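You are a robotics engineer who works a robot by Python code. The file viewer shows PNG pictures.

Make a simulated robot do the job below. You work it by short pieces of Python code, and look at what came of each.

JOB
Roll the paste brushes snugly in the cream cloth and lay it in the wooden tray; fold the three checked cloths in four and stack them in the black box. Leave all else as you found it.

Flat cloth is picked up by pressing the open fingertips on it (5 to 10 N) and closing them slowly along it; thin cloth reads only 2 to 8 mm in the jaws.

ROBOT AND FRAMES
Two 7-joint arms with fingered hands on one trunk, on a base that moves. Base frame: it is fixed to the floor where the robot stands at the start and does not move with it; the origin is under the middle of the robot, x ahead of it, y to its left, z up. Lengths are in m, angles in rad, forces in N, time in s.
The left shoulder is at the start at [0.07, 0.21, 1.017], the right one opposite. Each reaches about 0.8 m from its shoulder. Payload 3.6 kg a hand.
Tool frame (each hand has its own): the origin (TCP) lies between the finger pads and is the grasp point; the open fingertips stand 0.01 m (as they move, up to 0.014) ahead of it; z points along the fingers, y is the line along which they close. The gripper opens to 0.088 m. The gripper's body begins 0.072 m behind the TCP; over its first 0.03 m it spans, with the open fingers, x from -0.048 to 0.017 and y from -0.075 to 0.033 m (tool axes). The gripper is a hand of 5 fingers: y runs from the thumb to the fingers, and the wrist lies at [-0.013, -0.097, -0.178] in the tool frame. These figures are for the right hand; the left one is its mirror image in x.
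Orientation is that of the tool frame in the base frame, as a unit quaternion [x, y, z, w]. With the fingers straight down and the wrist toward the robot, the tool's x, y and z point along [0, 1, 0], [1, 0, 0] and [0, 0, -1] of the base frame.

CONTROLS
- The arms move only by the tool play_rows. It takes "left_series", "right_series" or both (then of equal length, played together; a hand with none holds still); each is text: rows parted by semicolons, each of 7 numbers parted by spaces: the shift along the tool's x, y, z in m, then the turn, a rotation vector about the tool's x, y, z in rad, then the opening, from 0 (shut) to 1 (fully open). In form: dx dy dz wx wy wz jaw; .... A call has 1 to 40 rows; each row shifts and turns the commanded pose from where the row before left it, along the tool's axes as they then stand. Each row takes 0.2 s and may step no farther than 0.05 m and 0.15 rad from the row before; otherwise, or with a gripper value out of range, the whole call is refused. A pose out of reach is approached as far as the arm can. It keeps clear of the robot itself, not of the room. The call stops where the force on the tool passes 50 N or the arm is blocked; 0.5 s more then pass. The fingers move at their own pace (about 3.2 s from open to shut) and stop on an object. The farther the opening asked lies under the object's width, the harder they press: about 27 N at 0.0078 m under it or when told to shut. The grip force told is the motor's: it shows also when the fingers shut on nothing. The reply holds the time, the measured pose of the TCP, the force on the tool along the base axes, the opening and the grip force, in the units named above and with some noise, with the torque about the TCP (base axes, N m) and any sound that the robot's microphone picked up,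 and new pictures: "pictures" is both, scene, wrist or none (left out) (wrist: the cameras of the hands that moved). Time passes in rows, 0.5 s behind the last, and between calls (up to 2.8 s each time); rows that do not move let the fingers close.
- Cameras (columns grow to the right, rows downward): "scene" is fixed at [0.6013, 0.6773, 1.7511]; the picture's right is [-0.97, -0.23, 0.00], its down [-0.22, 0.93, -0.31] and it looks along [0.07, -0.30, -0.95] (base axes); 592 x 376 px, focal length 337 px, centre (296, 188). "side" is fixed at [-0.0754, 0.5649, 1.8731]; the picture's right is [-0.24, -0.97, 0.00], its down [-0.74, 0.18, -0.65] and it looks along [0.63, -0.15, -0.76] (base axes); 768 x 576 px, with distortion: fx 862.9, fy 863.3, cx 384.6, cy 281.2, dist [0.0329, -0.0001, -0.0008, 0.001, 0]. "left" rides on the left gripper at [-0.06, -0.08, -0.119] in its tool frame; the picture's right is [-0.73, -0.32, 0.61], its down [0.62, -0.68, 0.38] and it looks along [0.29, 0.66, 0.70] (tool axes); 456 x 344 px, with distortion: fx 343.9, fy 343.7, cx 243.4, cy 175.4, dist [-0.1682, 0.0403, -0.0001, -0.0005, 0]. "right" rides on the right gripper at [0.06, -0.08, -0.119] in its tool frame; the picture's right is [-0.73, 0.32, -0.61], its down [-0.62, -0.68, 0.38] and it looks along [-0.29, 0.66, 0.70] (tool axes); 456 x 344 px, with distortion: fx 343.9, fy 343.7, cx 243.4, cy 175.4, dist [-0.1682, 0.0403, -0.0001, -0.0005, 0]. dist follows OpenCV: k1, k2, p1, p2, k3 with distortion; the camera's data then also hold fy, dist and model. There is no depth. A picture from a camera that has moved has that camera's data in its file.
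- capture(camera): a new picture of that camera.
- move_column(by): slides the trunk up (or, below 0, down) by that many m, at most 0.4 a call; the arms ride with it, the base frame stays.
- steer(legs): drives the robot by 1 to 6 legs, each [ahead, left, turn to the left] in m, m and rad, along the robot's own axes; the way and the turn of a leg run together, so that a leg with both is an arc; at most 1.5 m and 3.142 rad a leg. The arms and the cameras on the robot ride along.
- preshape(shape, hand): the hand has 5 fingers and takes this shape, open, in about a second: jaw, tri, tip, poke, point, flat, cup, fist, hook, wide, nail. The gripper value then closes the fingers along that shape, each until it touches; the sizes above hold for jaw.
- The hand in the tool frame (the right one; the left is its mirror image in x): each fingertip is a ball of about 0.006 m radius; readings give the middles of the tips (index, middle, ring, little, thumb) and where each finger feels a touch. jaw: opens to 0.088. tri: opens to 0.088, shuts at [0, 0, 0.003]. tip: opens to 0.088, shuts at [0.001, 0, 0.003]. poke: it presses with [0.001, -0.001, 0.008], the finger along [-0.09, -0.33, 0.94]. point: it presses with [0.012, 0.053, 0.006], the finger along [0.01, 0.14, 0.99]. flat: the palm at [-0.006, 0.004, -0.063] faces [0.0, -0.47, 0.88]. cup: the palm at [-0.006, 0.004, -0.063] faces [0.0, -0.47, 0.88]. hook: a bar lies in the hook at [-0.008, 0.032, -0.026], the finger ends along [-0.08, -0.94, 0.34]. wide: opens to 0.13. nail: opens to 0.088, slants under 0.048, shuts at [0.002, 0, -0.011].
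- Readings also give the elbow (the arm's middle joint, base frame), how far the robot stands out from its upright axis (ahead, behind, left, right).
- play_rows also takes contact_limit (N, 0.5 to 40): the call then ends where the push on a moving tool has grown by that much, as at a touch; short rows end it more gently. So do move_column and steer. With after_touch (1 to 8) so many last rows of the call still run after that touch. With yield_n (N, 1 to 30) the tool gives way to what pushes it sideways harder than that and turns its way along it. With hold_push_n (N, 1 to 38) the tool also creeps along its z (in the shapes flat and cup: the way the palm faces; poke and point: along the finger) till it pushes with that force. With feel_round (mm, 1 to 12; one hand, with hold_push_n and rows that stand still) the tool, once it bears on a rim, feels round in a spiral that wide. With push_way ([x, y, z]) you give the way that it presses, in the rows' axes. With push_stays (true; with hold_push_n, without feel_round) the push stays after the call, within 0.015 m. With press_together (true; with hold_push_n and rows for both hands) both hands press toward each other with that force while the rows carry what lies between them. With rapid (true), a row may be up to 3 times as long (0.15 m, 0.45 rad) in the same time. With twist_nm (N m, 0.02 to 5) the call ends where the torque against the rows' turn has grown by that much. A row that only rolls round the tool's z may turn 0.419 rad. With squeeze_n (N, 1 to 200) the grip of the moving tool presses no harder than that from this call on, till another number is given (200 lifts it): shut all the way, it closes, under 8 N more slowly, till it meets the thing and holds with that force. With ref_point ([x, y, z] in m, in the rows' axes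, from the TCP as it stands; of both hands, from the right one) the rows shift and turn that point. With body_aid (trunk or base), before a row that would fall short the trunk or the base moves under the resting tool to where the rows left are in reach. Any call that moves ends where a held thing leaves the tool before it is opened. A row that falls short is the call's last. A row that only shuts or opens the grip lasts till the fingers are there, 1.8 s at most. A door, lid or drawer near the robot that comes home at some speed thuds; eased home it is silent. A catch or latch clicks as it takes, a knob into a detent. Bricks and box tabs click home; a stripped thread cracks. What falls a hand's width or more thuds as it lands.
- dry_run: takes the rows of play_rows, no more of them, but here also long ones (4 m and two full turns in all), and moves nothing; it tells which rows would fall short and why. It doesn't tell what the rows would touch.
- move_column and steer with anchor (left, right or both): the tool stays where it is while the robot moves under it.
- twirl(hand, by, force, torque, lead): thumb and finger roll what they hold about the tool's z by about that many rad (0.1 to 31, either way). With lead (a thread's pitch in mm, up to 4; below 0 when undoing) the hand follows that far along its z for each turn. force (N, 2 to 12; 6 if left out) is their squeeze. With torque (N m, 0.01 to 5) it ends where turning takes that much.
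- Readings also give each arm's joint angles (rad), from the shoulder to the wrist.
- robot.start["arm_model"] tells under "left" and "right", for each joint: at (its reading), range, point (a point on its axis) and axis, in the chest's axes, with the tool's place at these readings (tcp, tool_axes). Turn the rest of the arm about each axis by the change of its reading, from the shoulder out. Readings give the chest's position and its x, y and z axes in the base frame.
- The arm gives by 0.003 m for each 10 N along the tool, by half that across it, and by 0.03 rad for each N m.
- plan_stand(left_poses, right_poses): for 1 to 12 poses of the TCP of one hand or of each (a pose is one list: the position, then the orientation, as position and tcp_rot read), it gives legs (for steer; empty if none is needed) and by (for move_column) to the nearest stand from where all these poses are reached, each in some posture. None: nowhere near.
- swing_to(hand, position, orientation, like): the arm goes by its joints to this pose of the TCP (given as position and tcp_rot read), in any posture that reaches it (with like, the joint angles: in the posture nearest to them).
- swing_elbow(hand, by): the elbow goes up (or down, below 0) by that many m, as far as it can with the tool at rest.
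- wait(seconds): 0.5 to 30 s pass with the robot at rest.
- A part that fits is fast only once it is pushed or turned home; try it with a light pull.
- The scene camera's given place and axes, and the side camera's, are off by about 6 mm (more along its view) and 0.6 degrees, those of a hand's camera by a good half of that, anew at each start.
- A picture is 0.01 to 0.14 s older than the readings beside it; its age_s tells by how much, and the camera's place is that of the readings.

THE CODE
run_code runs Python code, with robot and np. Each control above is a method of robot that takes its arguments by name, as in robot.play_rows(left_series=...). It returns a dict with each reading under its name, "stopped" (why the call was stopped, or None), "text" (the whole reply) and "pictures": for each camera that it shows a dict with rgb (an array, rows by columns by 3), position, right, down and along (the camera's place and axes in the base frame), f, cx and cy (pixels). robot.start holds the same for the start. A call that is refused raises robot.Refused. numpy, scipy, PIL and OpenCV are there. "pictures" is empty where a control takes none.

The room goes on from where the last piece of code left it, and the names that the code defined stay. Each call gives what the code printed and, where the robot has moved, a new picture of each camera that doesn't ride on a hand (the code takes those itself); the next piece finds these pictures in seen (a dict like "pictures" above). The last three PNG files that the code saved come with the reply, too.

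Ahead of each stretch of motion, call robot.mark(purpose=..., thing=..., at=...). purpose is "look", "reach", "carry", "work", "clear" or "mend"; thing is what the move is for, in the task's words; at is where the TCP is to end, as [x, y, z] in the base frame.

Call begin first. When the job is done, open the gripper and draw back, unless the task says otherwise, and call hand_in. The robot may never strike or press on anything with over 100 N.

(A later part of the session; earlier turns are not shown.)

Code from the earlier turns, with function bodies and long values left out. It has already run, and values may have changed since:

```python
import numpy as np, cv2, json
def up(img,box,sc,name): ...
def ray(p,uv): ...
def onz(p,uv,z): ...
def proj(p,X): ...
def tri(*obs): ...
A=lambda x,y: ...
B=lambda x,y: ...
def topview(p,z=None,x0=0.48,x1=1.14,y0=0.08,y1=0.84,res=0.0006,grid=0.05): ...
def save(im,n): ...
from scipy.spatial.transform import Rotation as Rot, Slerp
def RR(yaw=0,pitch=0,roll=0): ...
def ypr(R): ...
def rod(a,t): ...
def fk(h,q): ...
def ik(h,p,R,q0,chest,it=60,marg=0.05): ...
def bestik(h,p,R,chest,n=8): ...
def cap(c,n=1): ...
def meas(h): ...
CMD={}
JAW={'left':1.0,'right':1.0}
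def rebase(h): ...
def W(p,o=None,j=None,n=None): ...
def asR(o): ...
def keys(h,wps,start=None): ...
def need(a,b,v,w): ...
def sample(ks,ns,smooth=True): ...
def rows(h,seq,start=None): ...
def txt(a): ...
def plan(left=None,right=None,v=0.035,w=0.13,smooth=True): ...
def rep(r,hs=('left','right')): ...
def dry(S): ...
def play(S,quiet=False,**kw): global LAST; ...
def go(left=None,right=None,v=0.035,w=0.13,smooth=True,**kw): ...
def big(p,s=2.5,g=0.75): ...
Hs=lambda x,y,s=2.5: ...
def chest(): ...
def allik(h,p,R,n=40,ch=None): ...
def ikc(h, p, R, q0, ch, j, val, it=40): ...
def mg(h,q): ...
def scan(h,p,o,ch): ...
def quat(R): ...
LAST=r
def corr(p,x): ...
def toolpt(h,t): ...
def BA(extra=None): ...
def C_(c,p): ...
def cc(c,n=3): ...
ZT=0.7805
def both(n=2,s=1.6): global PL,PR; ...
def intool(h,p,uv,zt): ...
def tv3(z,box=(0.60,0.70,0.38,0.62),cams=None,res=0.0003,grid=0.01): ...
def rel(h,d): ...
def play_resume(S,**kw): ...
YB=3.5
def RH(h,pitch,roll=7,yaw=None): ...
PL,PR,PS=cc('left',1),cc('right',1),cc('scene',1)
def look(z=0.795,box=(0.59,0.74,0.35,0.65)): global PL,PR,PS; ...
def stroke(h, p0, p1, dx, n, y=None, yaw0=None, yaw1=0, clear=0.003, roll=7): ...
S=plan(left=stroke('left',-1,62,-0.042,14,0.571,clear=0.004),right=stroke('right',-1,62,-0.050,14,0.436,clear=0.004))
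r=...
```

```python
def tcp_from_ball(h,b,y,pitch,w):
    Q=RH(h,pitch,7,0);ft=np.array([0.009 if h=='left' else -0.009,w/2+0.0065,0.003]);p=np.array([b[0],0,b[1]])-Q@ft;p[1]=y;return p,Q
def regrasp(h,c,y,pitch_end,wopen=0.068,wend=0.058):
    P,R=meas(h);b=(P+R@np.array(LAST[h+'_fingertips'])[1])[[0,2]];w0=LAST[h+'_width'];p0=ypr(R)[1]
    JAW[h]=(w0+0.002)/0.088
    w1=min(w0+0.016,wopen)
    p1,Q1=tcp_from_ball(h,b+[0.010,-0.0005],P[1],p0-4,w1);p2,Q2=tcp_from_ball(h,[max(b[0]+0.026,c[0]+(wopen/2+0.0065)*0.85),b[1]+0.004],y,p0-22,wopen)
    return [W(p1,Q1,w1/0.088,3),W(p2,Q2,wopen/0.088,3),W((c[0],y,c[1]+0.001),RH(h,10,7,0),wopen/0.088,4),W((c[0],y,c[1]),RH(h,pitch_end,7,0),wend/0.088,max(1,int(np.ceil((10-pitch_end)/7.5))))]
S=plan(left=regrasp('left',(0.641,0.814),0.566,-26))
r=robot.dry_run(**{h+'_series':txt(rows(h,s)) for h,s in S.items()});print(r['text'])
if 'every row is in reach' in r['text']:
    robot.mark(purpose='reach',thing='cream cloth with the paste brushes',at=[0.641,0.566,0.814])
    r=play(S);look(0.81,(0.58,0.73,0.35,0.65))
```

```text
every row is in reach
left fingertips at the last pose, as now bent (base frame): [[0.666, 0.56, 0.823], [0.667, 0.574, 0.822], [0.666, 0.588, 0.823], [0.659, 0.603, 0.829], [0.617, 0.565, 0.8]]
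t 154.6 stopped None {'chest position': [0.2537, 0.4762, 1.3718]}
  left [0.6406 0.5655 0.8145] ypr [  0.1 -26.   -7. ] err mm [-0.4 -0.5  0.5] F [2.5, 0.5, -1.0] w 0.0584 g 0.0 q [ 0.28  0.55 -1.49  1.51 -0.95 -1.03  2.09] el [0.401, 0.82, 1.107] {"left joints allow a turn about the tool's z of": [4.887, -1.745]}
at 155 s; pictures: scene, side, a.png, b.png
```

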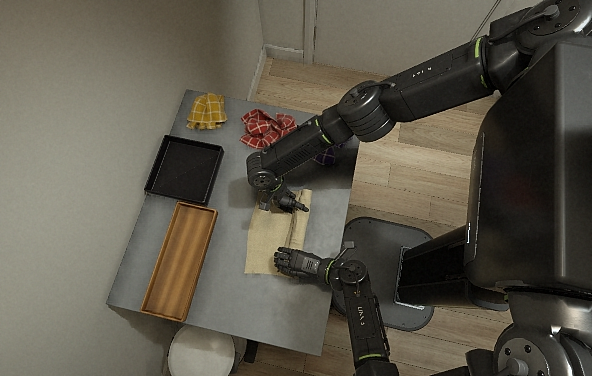

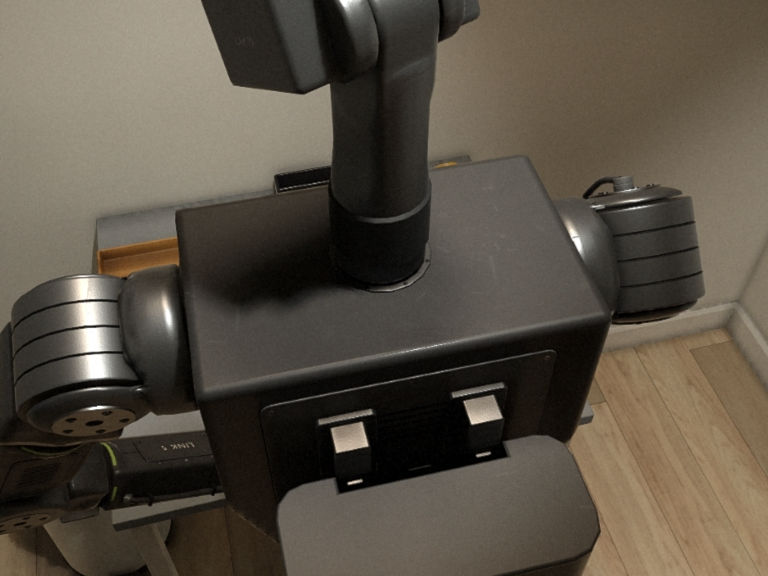

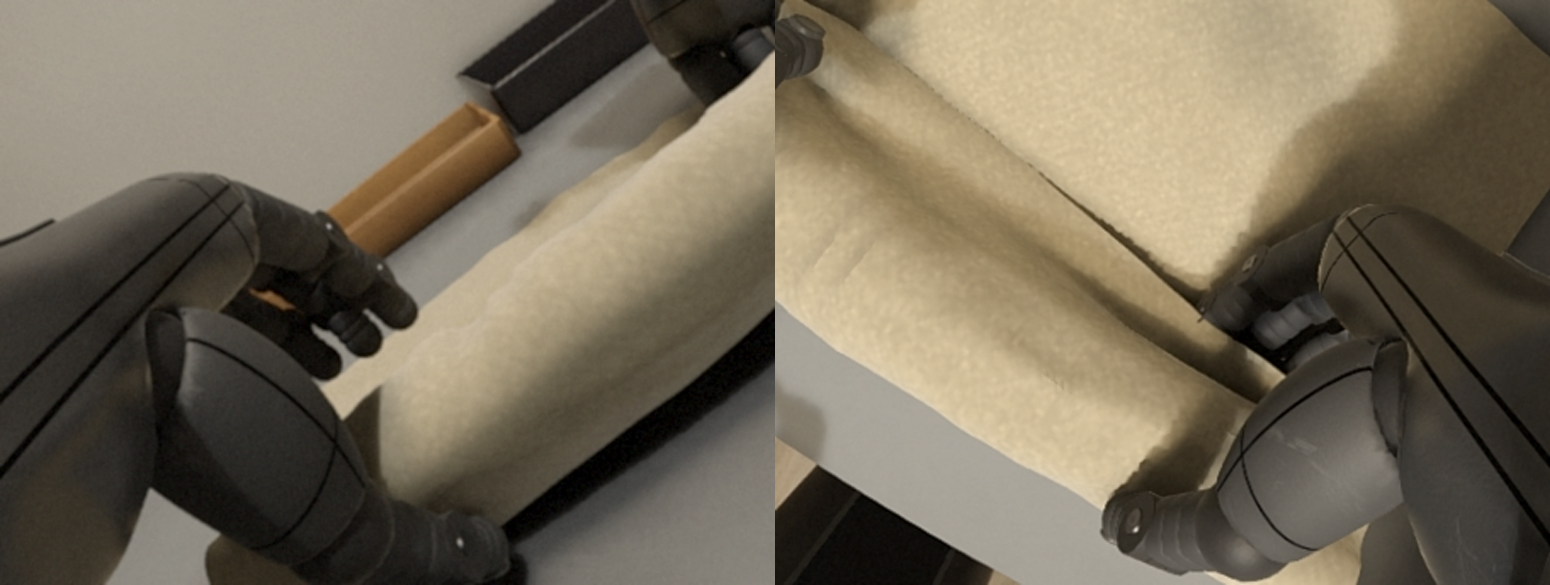

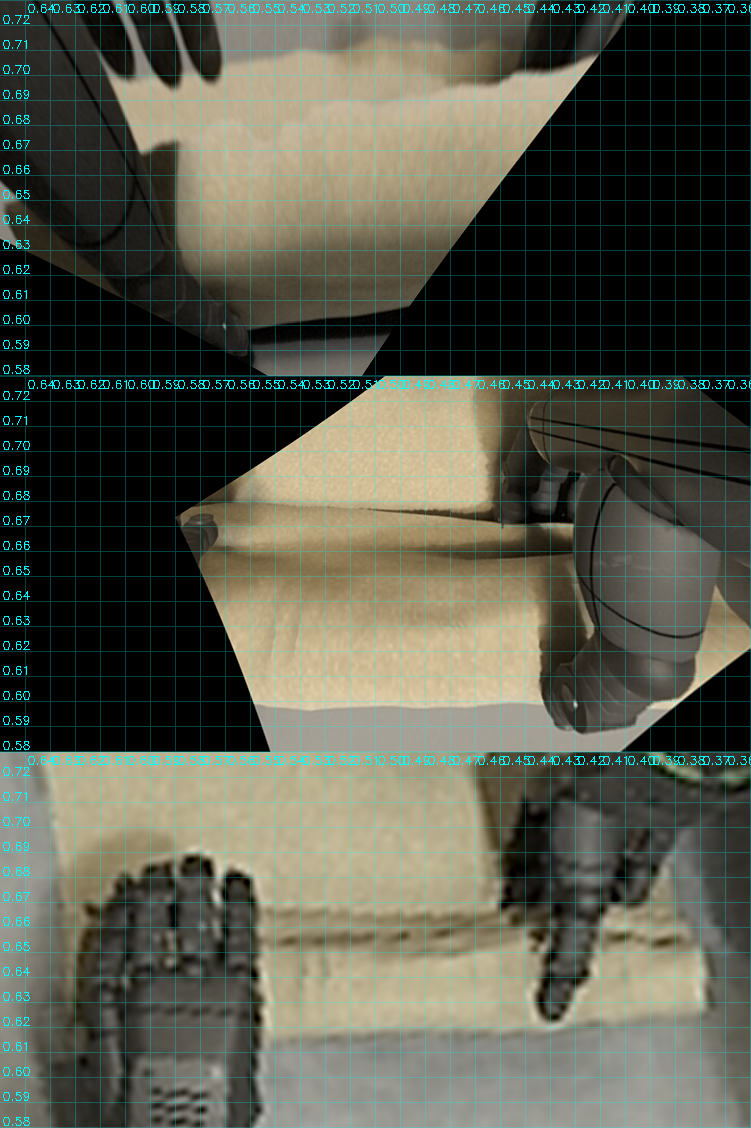

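```python
robot.mark(purpose='work',thing='cream cloth with the paste brushes',at=[0.640,0.566,0.811])
r=play_resume(plan(left=[W((0.640,0.566,0.811),None,0.45,3),W(None,None,0.05,6),W(None,None,0.05,2)]),squeeze_n=8)
print(r['left_fingertips']);look(0.81,(0.58,0.73,0.35,0.65))
```

```text
t 158.4 stopped None {'chest position': [0.2538, 0.4762, 1.3718]}
  left [0.6401 0.5658 0.8107] ypr [  0.  -26.   -6.9] err mm [ 0.1 -0.2 -0.3] F [2.2, 2.4, -1.3] w 0.0218 g 7.5 q [ 0.28  0.54 -1.49  1.49 -0.96 -1.02  2.1 ] el [0.401, 0.818, 1.106] {'left_mean force': [2.14, 1.51, -1.29], 'left_touch': [None, None, None, None, [0.0001, -0.0139, 0.0016]], "left joints allow a turn about the tool's z of": [2.094, -1.745]}
[[-0.0052, 0.0168, 0.003], [0.0097, 0.0172, 0.0024], [0.0228, 0.0159, 0.0014], [0.0354, 0.0142, -0.0103], [-0.0004, -0.0184, 0.0028]]
at 158 s; pictures: scene, side, a.png, b.png
```

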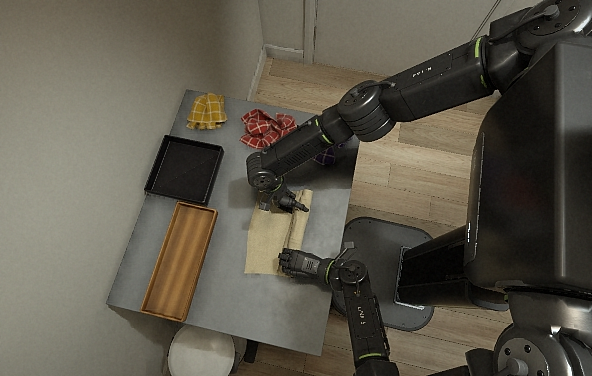

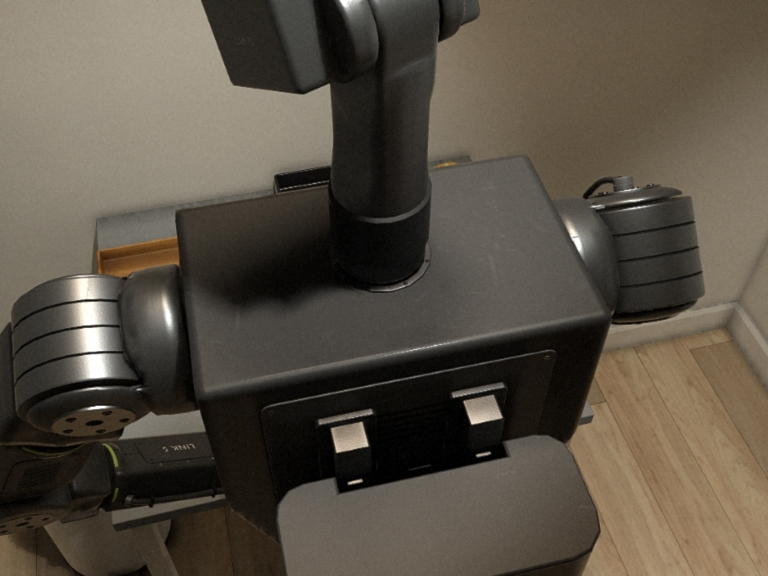

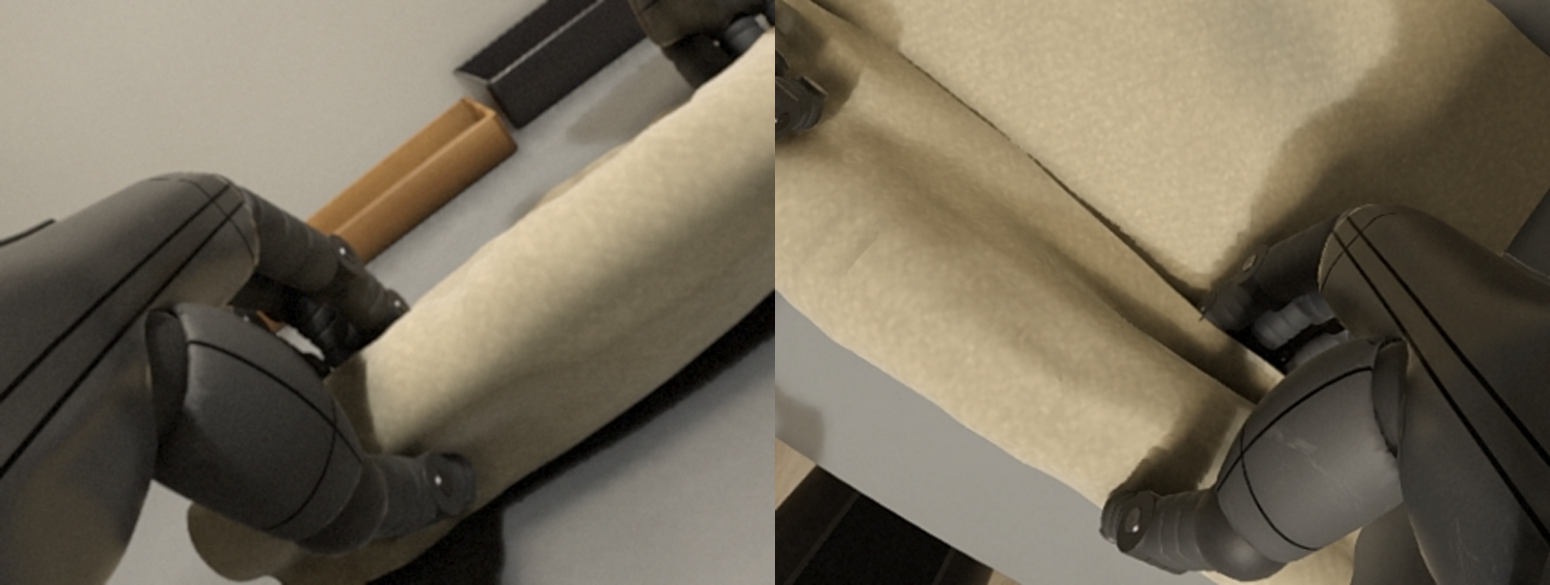

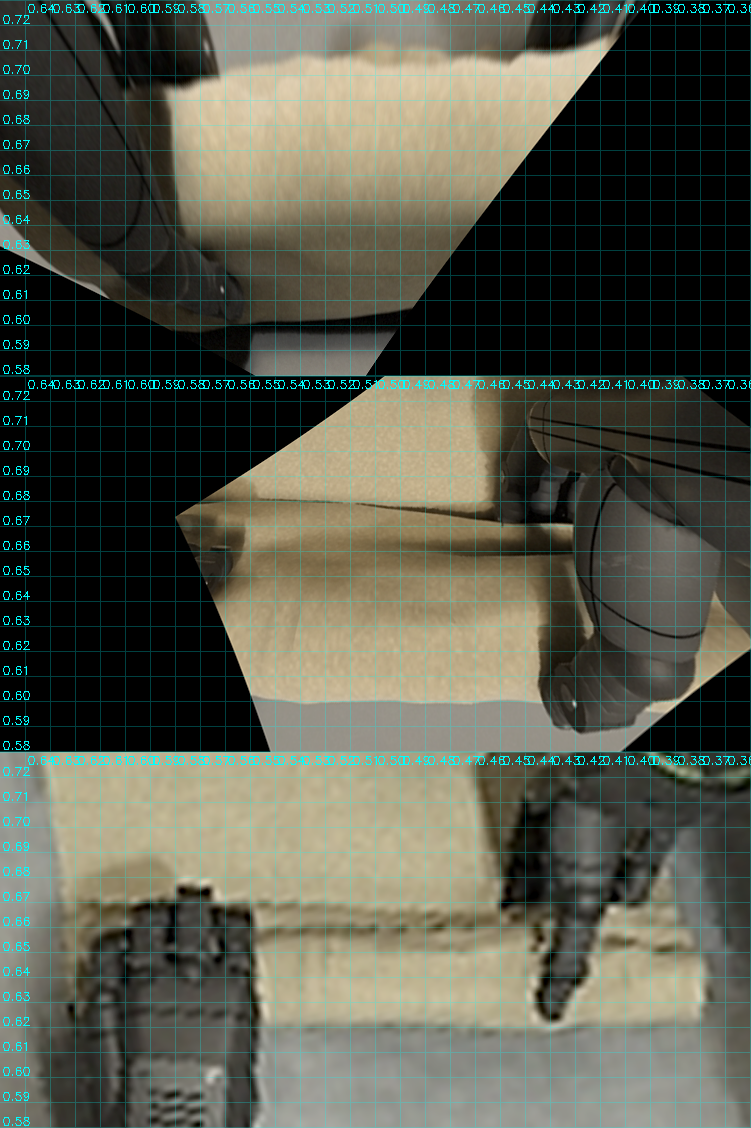

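```python
wp=regrasp('right',(0.642,0.811),0.436,-26)
for k in(0,1):wp[k]['p']=wp[k]['p']+np.array([0,0,0.002])
S=plan(right=wp)
r=robot.dry_run(**{h+'_series':txt(rows(h,s)) for h,s in S.items()});print(r['text'])
if 'every row is in reach' in r['text']:
    robot.mark(purpose='reach',thing='cream cloth with the paste brushes',at=[0.642,0.436,0.811])
    r=play(S);look(0.81,(0.58,0.73,0.35,0.65))
```

```text
every row is in reach
right fingertips at the last pose, as now bent (base frame): [[0.667, 0.441, 0.82], [0.667, 0.428, 0.819], [0.666, 0.413, 0.82], [0.66, 0.399, 0.826], [0.619, 0.439, 0.797]]
t 162.3 stopped None {'chest position': [0.253, 0.4755, 1.3724]}
  right [0.6419 0.4368 0.8107] ypr [ -0.  -25.8   6.7] err mm [-0.1  0.8 -0.3] F [0.5, -1.4, 0.8] w 0.0598 g 0.1 q [ 0.38  0.4  -1.63  1.41 -0.86 -1.12  2.09] el [0.426, 0.172, 1.099] {"right joints allow a turn about the tool's z of": [1.396, -4.887]}
at 162 s; pictures: scene, side, a.png, b.png
```

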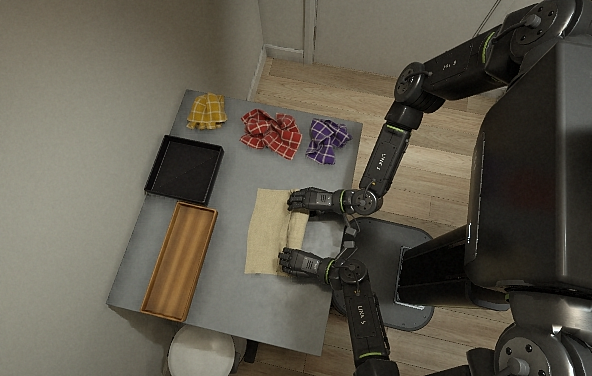

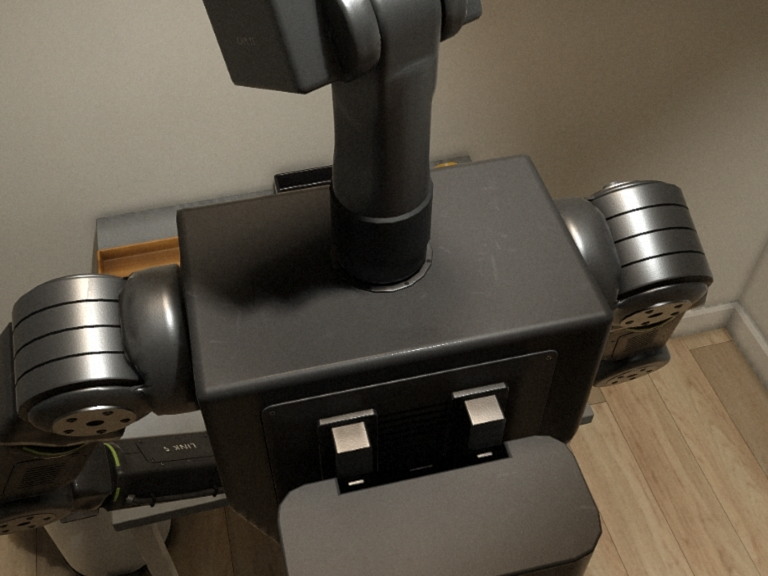

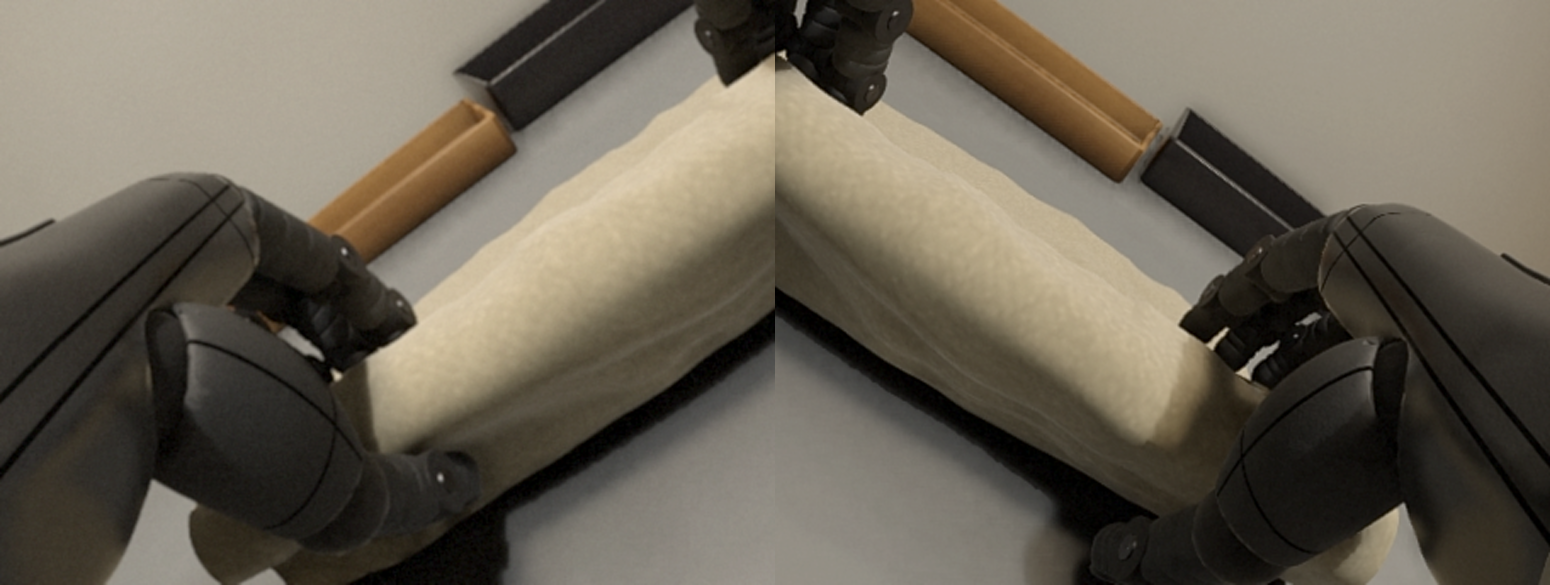

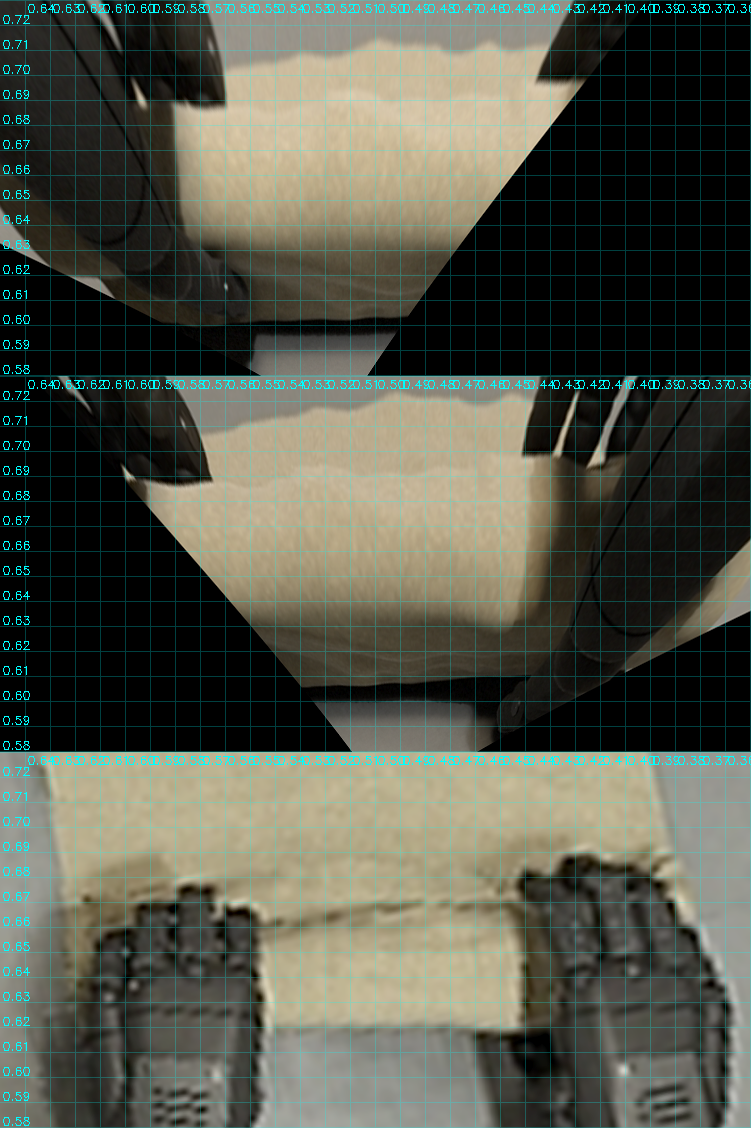

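```python
robot.mark(purpose='work',thing='cream cloth with the paste brushes',at=[0.643,0.436,0.800])
r=play_resume(plan(right=[W((0.647,0.436,0.808),RH('right',-20,7,0),0.74,2),W((0.647,0.436,0.801),RH('right',-10,7,0),0.7,3),W((0.643,0.436,0.800),None,0.3,7),W(None,None,0.05,4),W(None,None,0.05,1)],smooth=False),squeeze_n=8)
print(r['right_fingertips'],r['left_width']);look(0.80,(0.58,0.80,0.35,0.67))
```

```text
t 167.7 stopped None {'chest position': [0.2532, 0.4756, 1.372]}
  right [0.643  0.4361 0.8001] ypr [-0.2 -9.8  6.8] err mm [0.  0.1 0.1] F [0.8, 0.0, 0.0] w 0.0199 g 8.0 q [ 0.46  0.43 -1.6   1.49 -0.45 -1.01  1.88] el [0.447, 0.163, 1.11] {'right_mean force': [0.77, 0.07, 0.08], 'right_touch': [[0.0064, 0.0181, -0.0068], None, None, None, [0.001, -0.006, -0.0011]], "right joints allow a turn about the tool's z of": [1.047, -5.76]}
[[0.005, 0.0157, 0.0026], [-0.0088, 0.0148, 0.002], [-0.0242, 0.0137, 0.0001], [-0.0358, 0.0138, -0.0091], [0.0007, -0.0117, 0.001]] 0.021
at 168 s; pictures: scene, side, a.png, b.png
```

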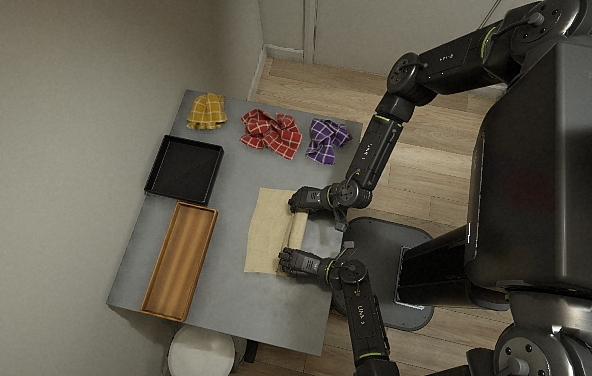

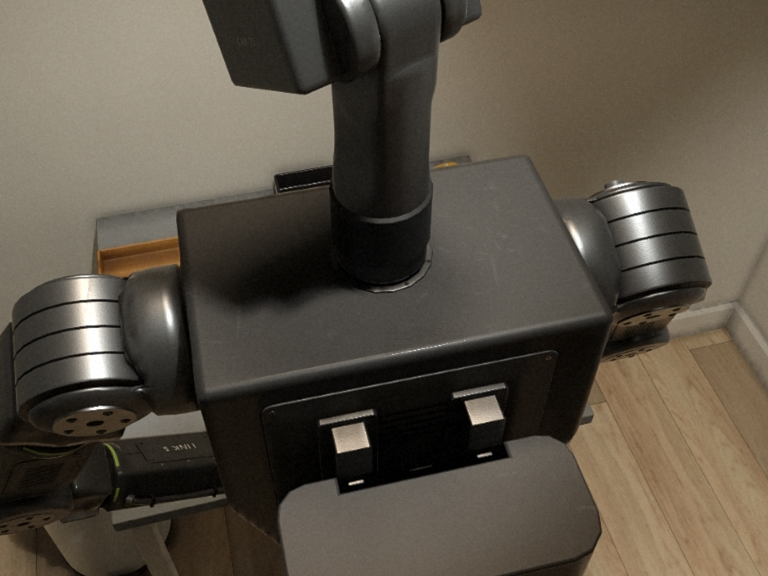

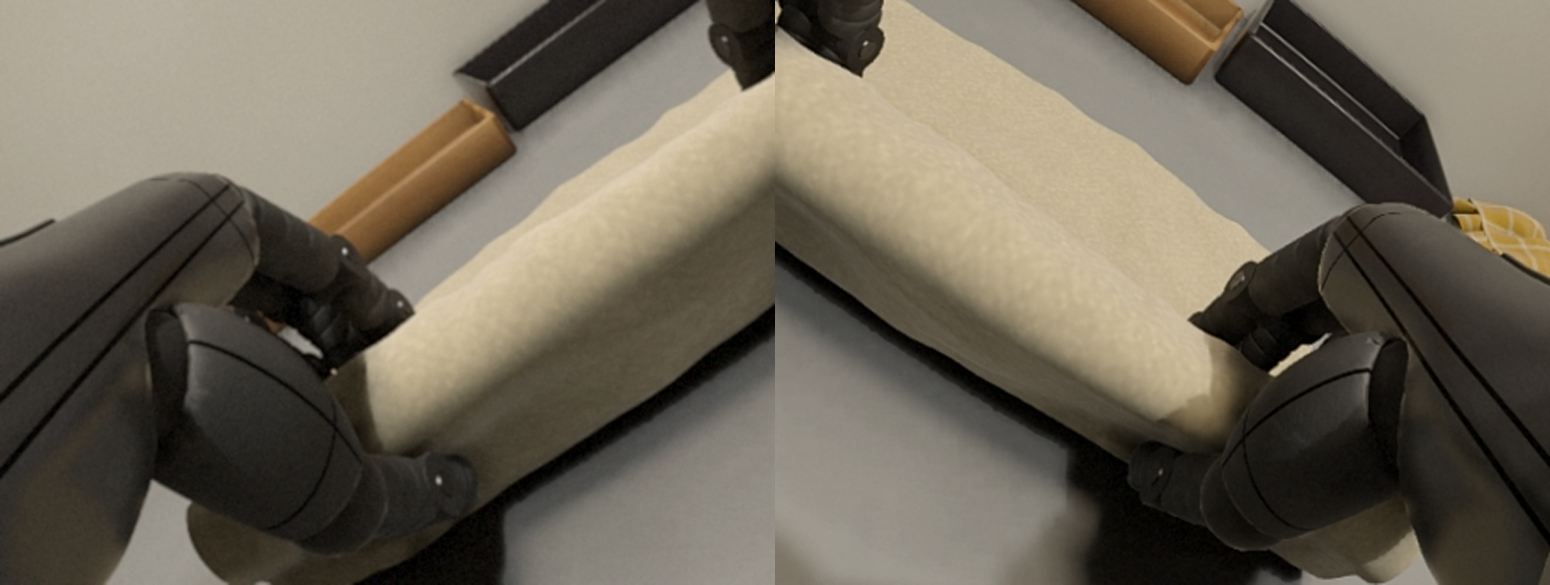

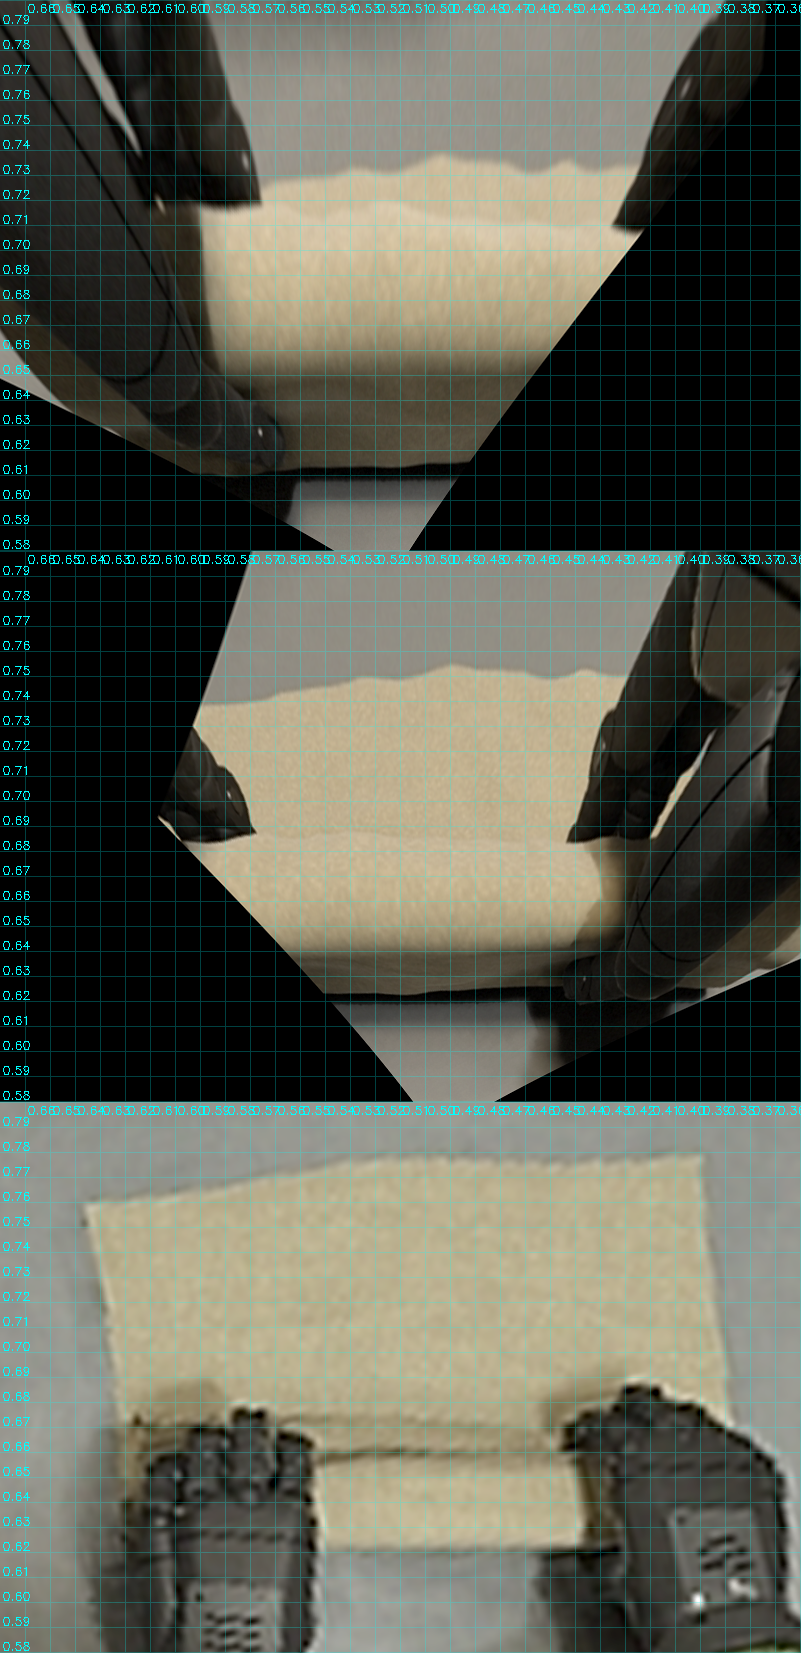

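```python
def turn(h,c0,c1,deg,n,dy=0):
    P,R=CMD[h];c0=np.array([c0[0],P[1],c0[1]]);c1=np.array([c1[0],P[1]+dy,c1[1]]);out=[]
    for t in np.linspace(0,1,n+1)[1:]:
        Ry=Rot.from_euler('y',deg*t,degrees=True).as_matrix();out.append(W(c0+(c1-c0)*t+Ry@(P-c0),Ry@R,None,1))
    return out
S=plan(left=turn('left',(0.641,0.809),(0.634,0.812),76,14,0.006),right=turn('right',(0.642,0.807),(0.634,0.813),72,14,0.006))
print(S['left'][-1][0],S['right'][-1][0])
r=robot.dry_run(**{h+'_series':txt(rows(h,s)) for h,s in S.items()});print(r['text'])
if 'every row is in reach' in r['text']:
    robot.mark(purpose='work',thing='cream cloth with the paste brushes',at=S['right'][-1][0].tolist())
    r=play(S);look(0.805,(0.58,0.78,0.35,0.67))
```

```text
[0.6357 0.572  0.8135] [0.6277 0.442  0.8099]
every row is in reach
left fingertips at the last pose, as now bent (base frame): [[0.646, 0.565, 0.799], [0.644, 0.58, 0.798], [0.644, 0.594, 0.799], [0.649, 0.607, 0.807], [0.622, 0.571, 0.826]]
right fingertips at the last pose, as now bent (base frame): [[0.633, 0.448, 0.795], [0.631, 0.434, 0.795], [0.63, 0.419, 0.797], [0.638, 0.405, 0.802], [0.62, 0.444, 0.82]]
t 171.7 stopped None {'chest position': [0.2547, 0.4757, 1.3722]}
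  left [0.6367 0.5713 0.8134] ypr [ 0.3 50.1 -6.5] err mm [ 1.  -0.7 -0.1] F [-2.9, -0.8, -0.2] w 0.021 g 8.5 q [ 0.74  0.39 -1.45  1.1   1.18 -1.16  0.82] el [0.525, 0.773, 1.157] {'left_touch': [None, None, [0.0234, 0.0104, 0.0024], None, [0.0001, -0.013, 0.0018]], "left joints allow a turn about the tool's z of": [1.047, -0.698]}
  right [0.6279 0.4428 0.8094] ypr [-0.  62.3  7.2] err mm [ 0.2  0.8 -0.5] F [1.5, 4.3, -1.9] w 0.0151 g 8.0 q [ 0.76  0.02 -1.4   0.57  1.32 -1.29  0.6 ] el [0.536, 0.285, 1.154] {'right_touch': [[0.0061, 0.0163, -0.009], None, None, None, [-0.0004, -0.0053, -0.0015]], "right joints allow a turn about the tool's z of": [0.175, -0.524]}
at 172 s; pictures: scene, side, a.png, b.png
```

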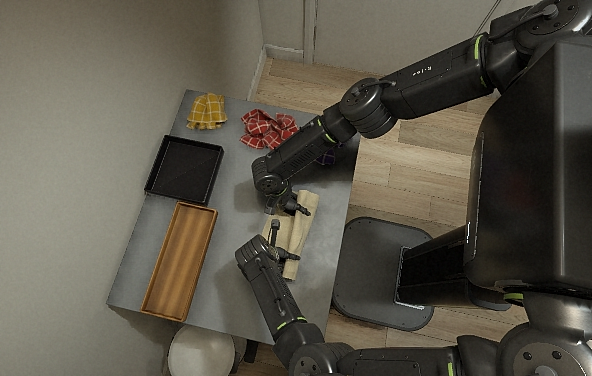

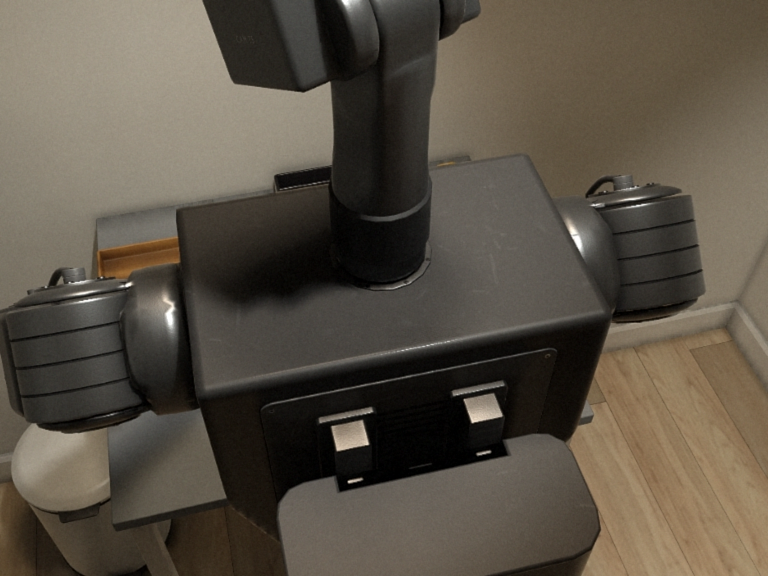

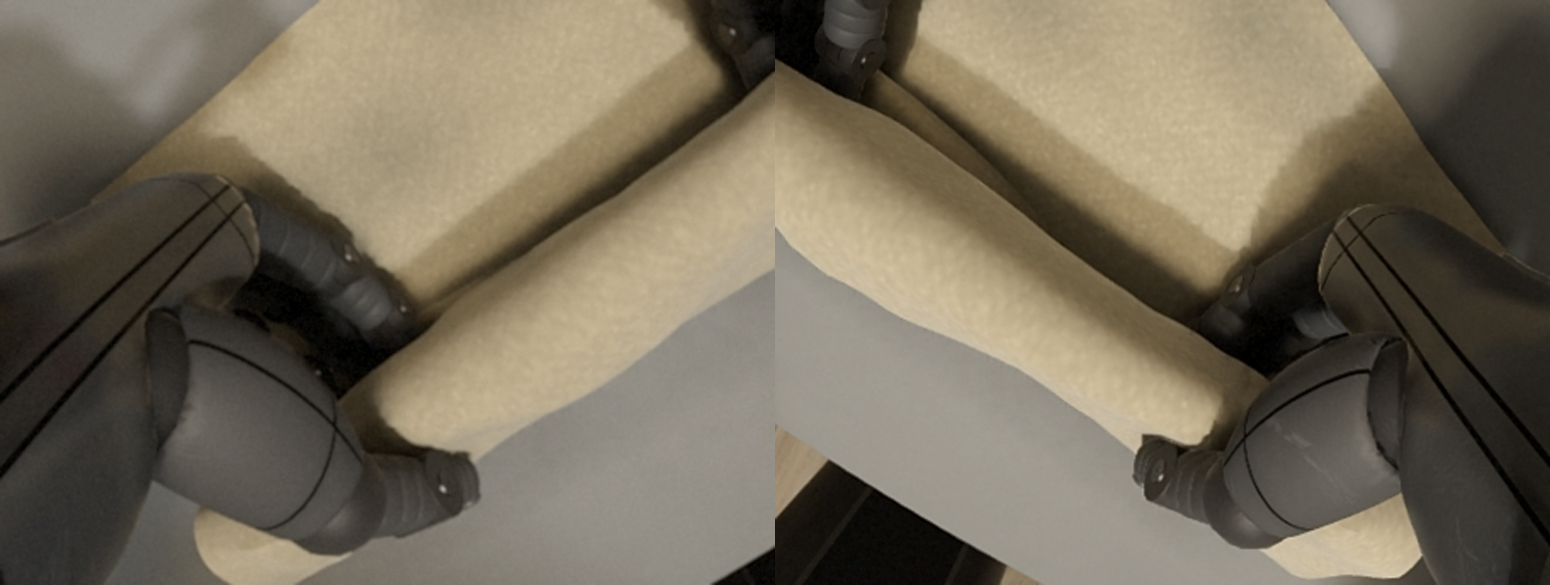

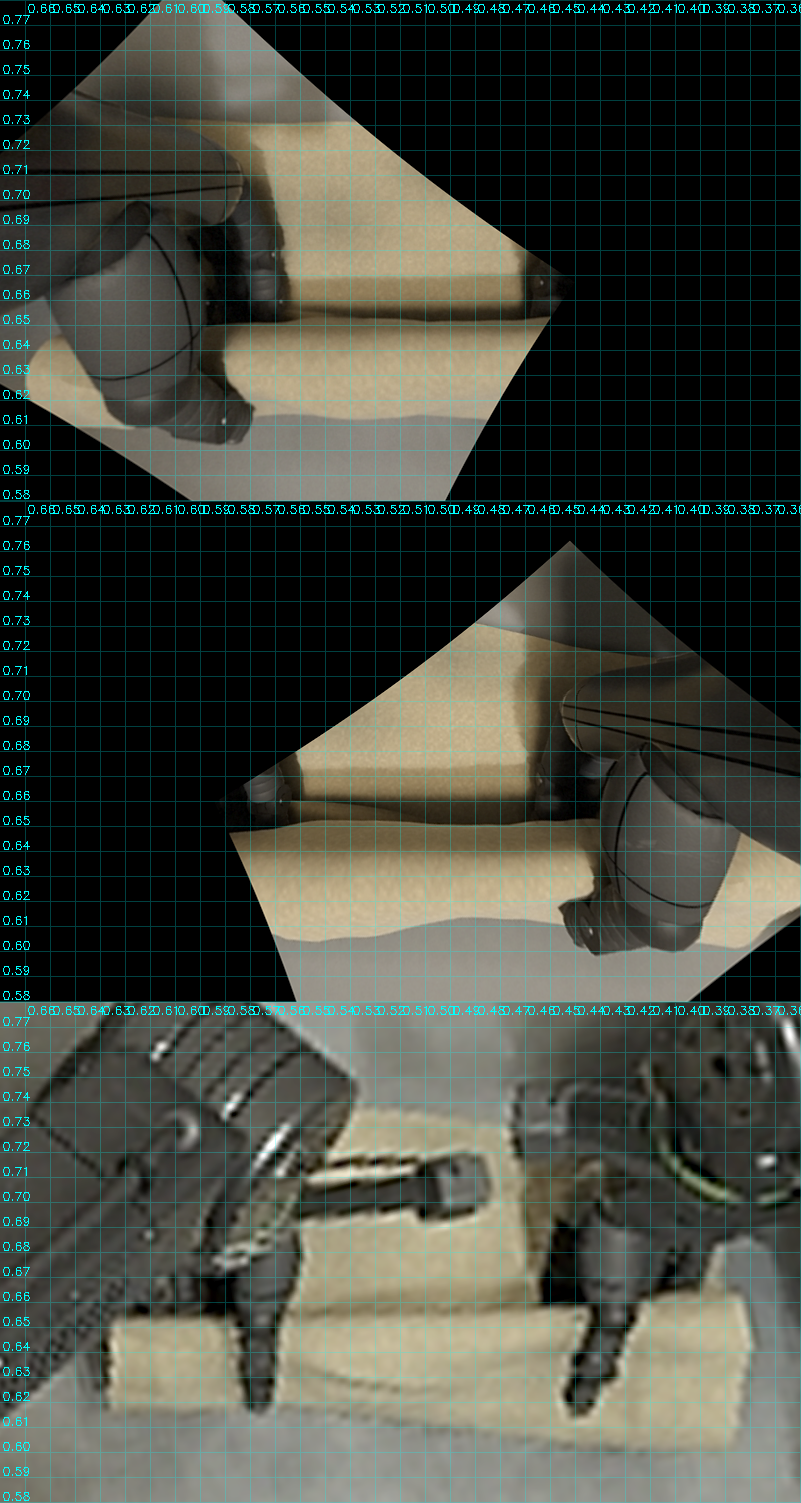

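```python
wp=regrasp('right',(0.633,0.806),0.440,-6,wopen=0.074,wend=0.074)
wp[1]['n']=6
wp[2]['p']=np.array([0.633,0.440,0.812]);wp[3]['p']=np.array([0.633,0.440,0.798]);wp[3]['n']=3
S=plan(right=wp)
print([w['p'] for w in wp])
r=robot.dry_run(**{h+'_series':txt(rows(h,s)) for h,s in S.items()});print(r['text'])
if 'every row is in reach' in r['text']:
    robot.mark(purpose='reach',thing='cream cloth with the paste brushes',at=[0.633,0.44,0.798])
    r=play(S);look(0.795,(0.58,0.78,0.35,0.67))
```

```text
[array([0.6319, 0.4428, 0.8159]), array([0.6394, 0.44  , 0.8307]), array([0.633, 0.44 , 0.812]), array([0.633, 0.44 , 0.798])]
every row is in reach
right fingertips at the last pose, as now bent (base frame): [[0.647, 0.446, 0.797], [0.646, 0.432, 0.796], [0.645, 0.416, 0.796], [0.643, 0.403, 0.805], [0.622, 0.44, 0.795]]
t 175.6 stopped None {'chest position': [0.2542, 0.4754, 1.3722]}
  right [0.6335 0.4404 0.7984] ypr [-0.4 -5.8  7. ] err mm [0.5 0.4 0.4] F [0.9, -0.1, 0.1] w 0.0758 g 0.1 q [ 0.51  0.42 -1.66  1.51 -0.34 -1.03  1.88] el [0.459, 0.164, 1.117] {"right joints allow a turn about the tool's z of": [0.698, -3.491]}
at 177 s; pictures: scene, side, a.png, b.png
```

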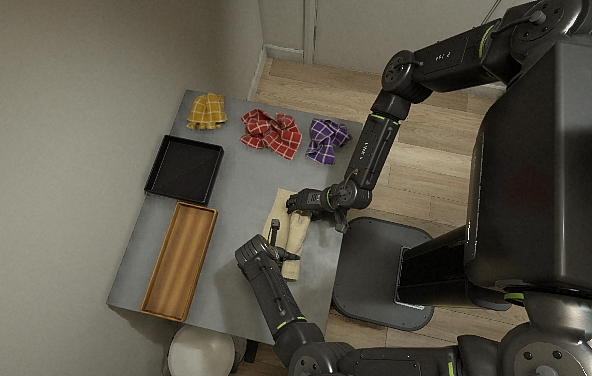

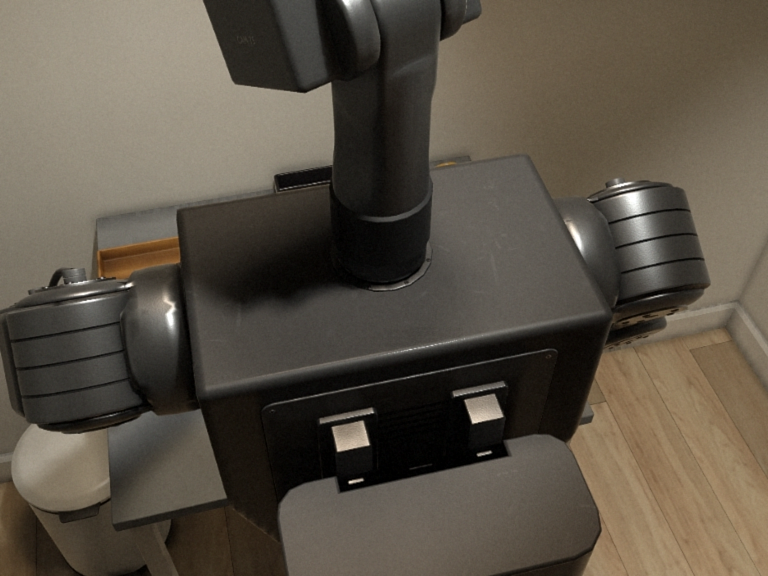

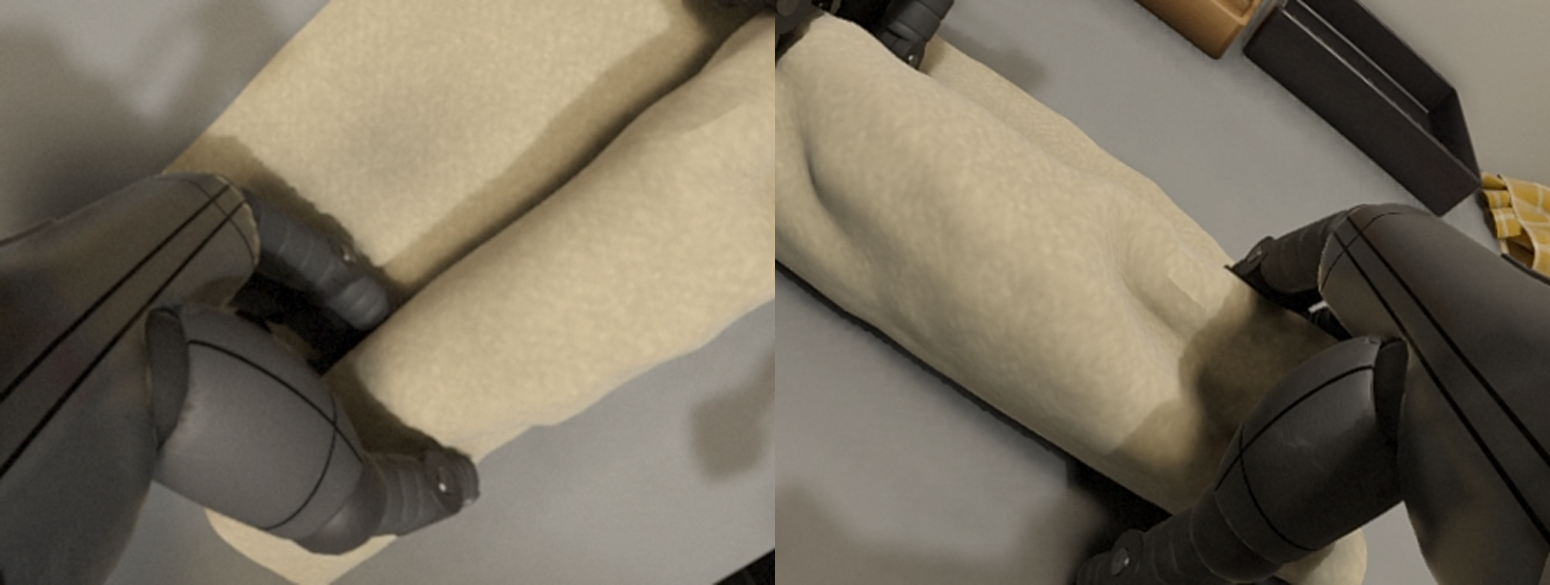

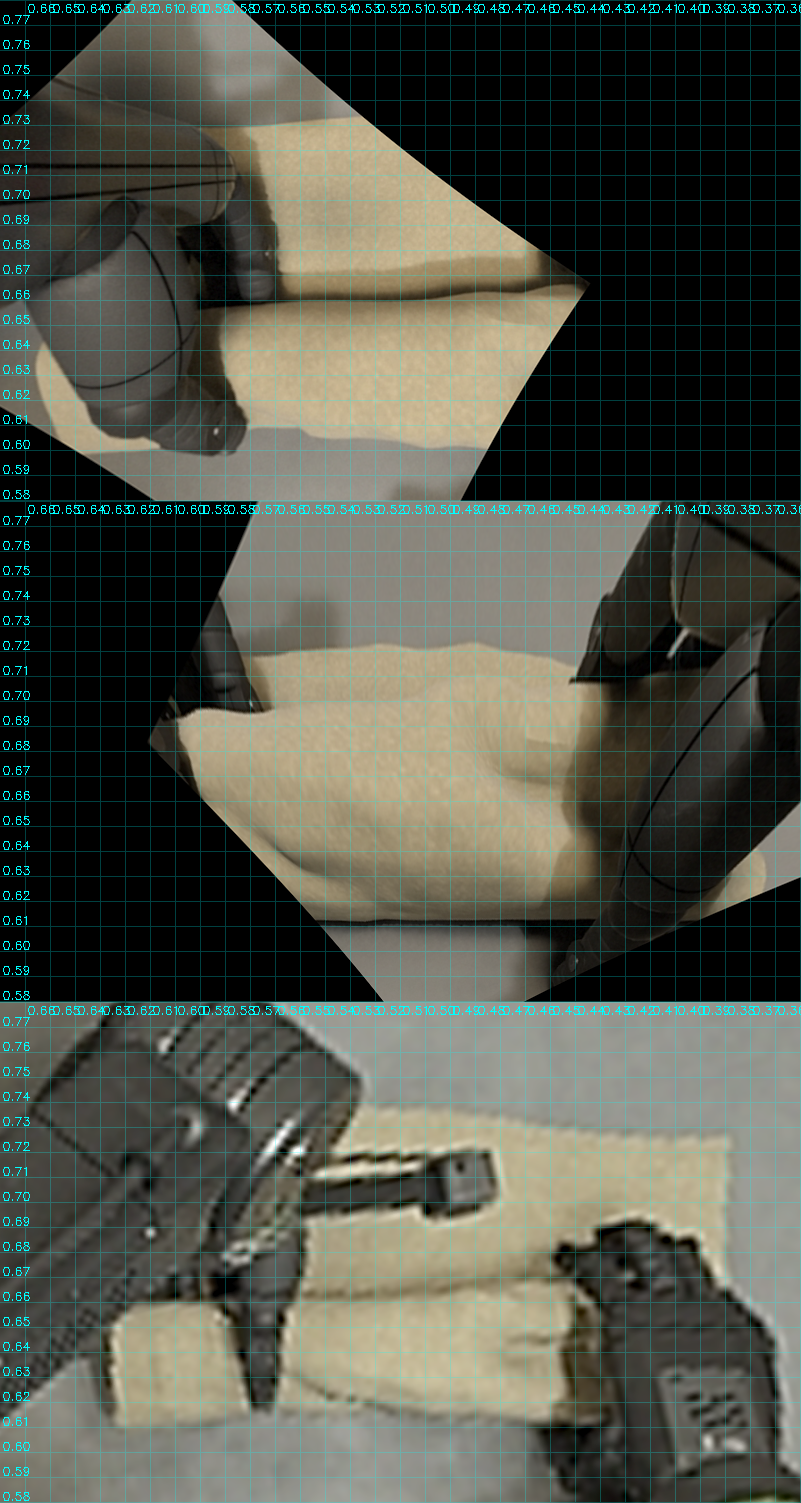

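```python
wl=regrasp('left',(0.64,0.81),0.572,0,wopen=0.04)[:1]
p1=wl[0]['p']
wl+=[W(p1+np.array([0.028,0,0.012]),RH('left',38,7,0),0.40,3),W((0.692,0.575,0.835),RH('left',20,7,0),0.26,3),W((0.697,0.575,0.825),RH('left',6,7,0),0.22,4)]
wr=[W((0.636,0.44,0.83),None,0.82,3),W((0.66,0.44,0.842),RH('right',0,7,0),0.62,3),W((0.688,0.44,0.838),RH('right',4,7,0),0.43,3),W((0.697,0.44,0.825),RH('right',6,7,0),0.22,4)]
S=plan(left=wl,right=wr)
r=robot.dry_run(**{h+'_series':txt(rows(h,s)) for h,s in S.items()});print(r['text'])
if 'every row is in reach' in r['text']:
    robot.mark(purpose='reach',thing='cream cloth with the paste brushes',at=[0.697,0.44,0.825])
    r=play(S);look(0.79,(0.58,0.78,0.35,0.67))
```

```text
every row is in reach
left fingertips at the last pose, as now bent (base frame): [[0.715, 0.569, 0.82], [0.713, 0.583, 0.82], [0.71, 0.597, 0.82], [0.711, 0.611, 0.829], [0.679, 0.573, 0.824]]
right fingertips at the last pose, as now bent (base frame): [[0.74, 0.445, 0.818], [0.739, 0.431, 0.816], [0.74, 0.417, 0.818], [0.738, 0.404, 0.829], [0.653, 0.441, 0.827]]
t 184.0 stopped None {'chest position': [0.2542, 0.4757, 1.3718]}
  left [0.6977 0.5742 0.8251] ypr [-0.   5.9 -6.9] err mm [ 0.7 -0.8  0.1] F [-0.6, -0.2, 0.1] w 0.0199 g 0.1 q [ 0.64  0.58 -1.5   1.52  0.18 -0.87  1.48] el [0.487, 0.827, 1.154] {"left joints allow a turn about the tool's z of": [2.094, -0.698]}
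  right [0.6972 0.4404 0.8247] ypr [-0.3  6.2  7. ] err mm [ 0.2  0.4 -0.3] F [0.9, 0.8, -0.5] w 0.0199 g 0.0 q [ 0.7   0.4  -1.58  1.43  0.18 -0.94  1.57] el [0.507, 0.171, 1.146] {"right joints allow a turn about the tool's z of": [0.698, -2.094]}
at 184 s; pictures: scene, side, a.png, b.png
```

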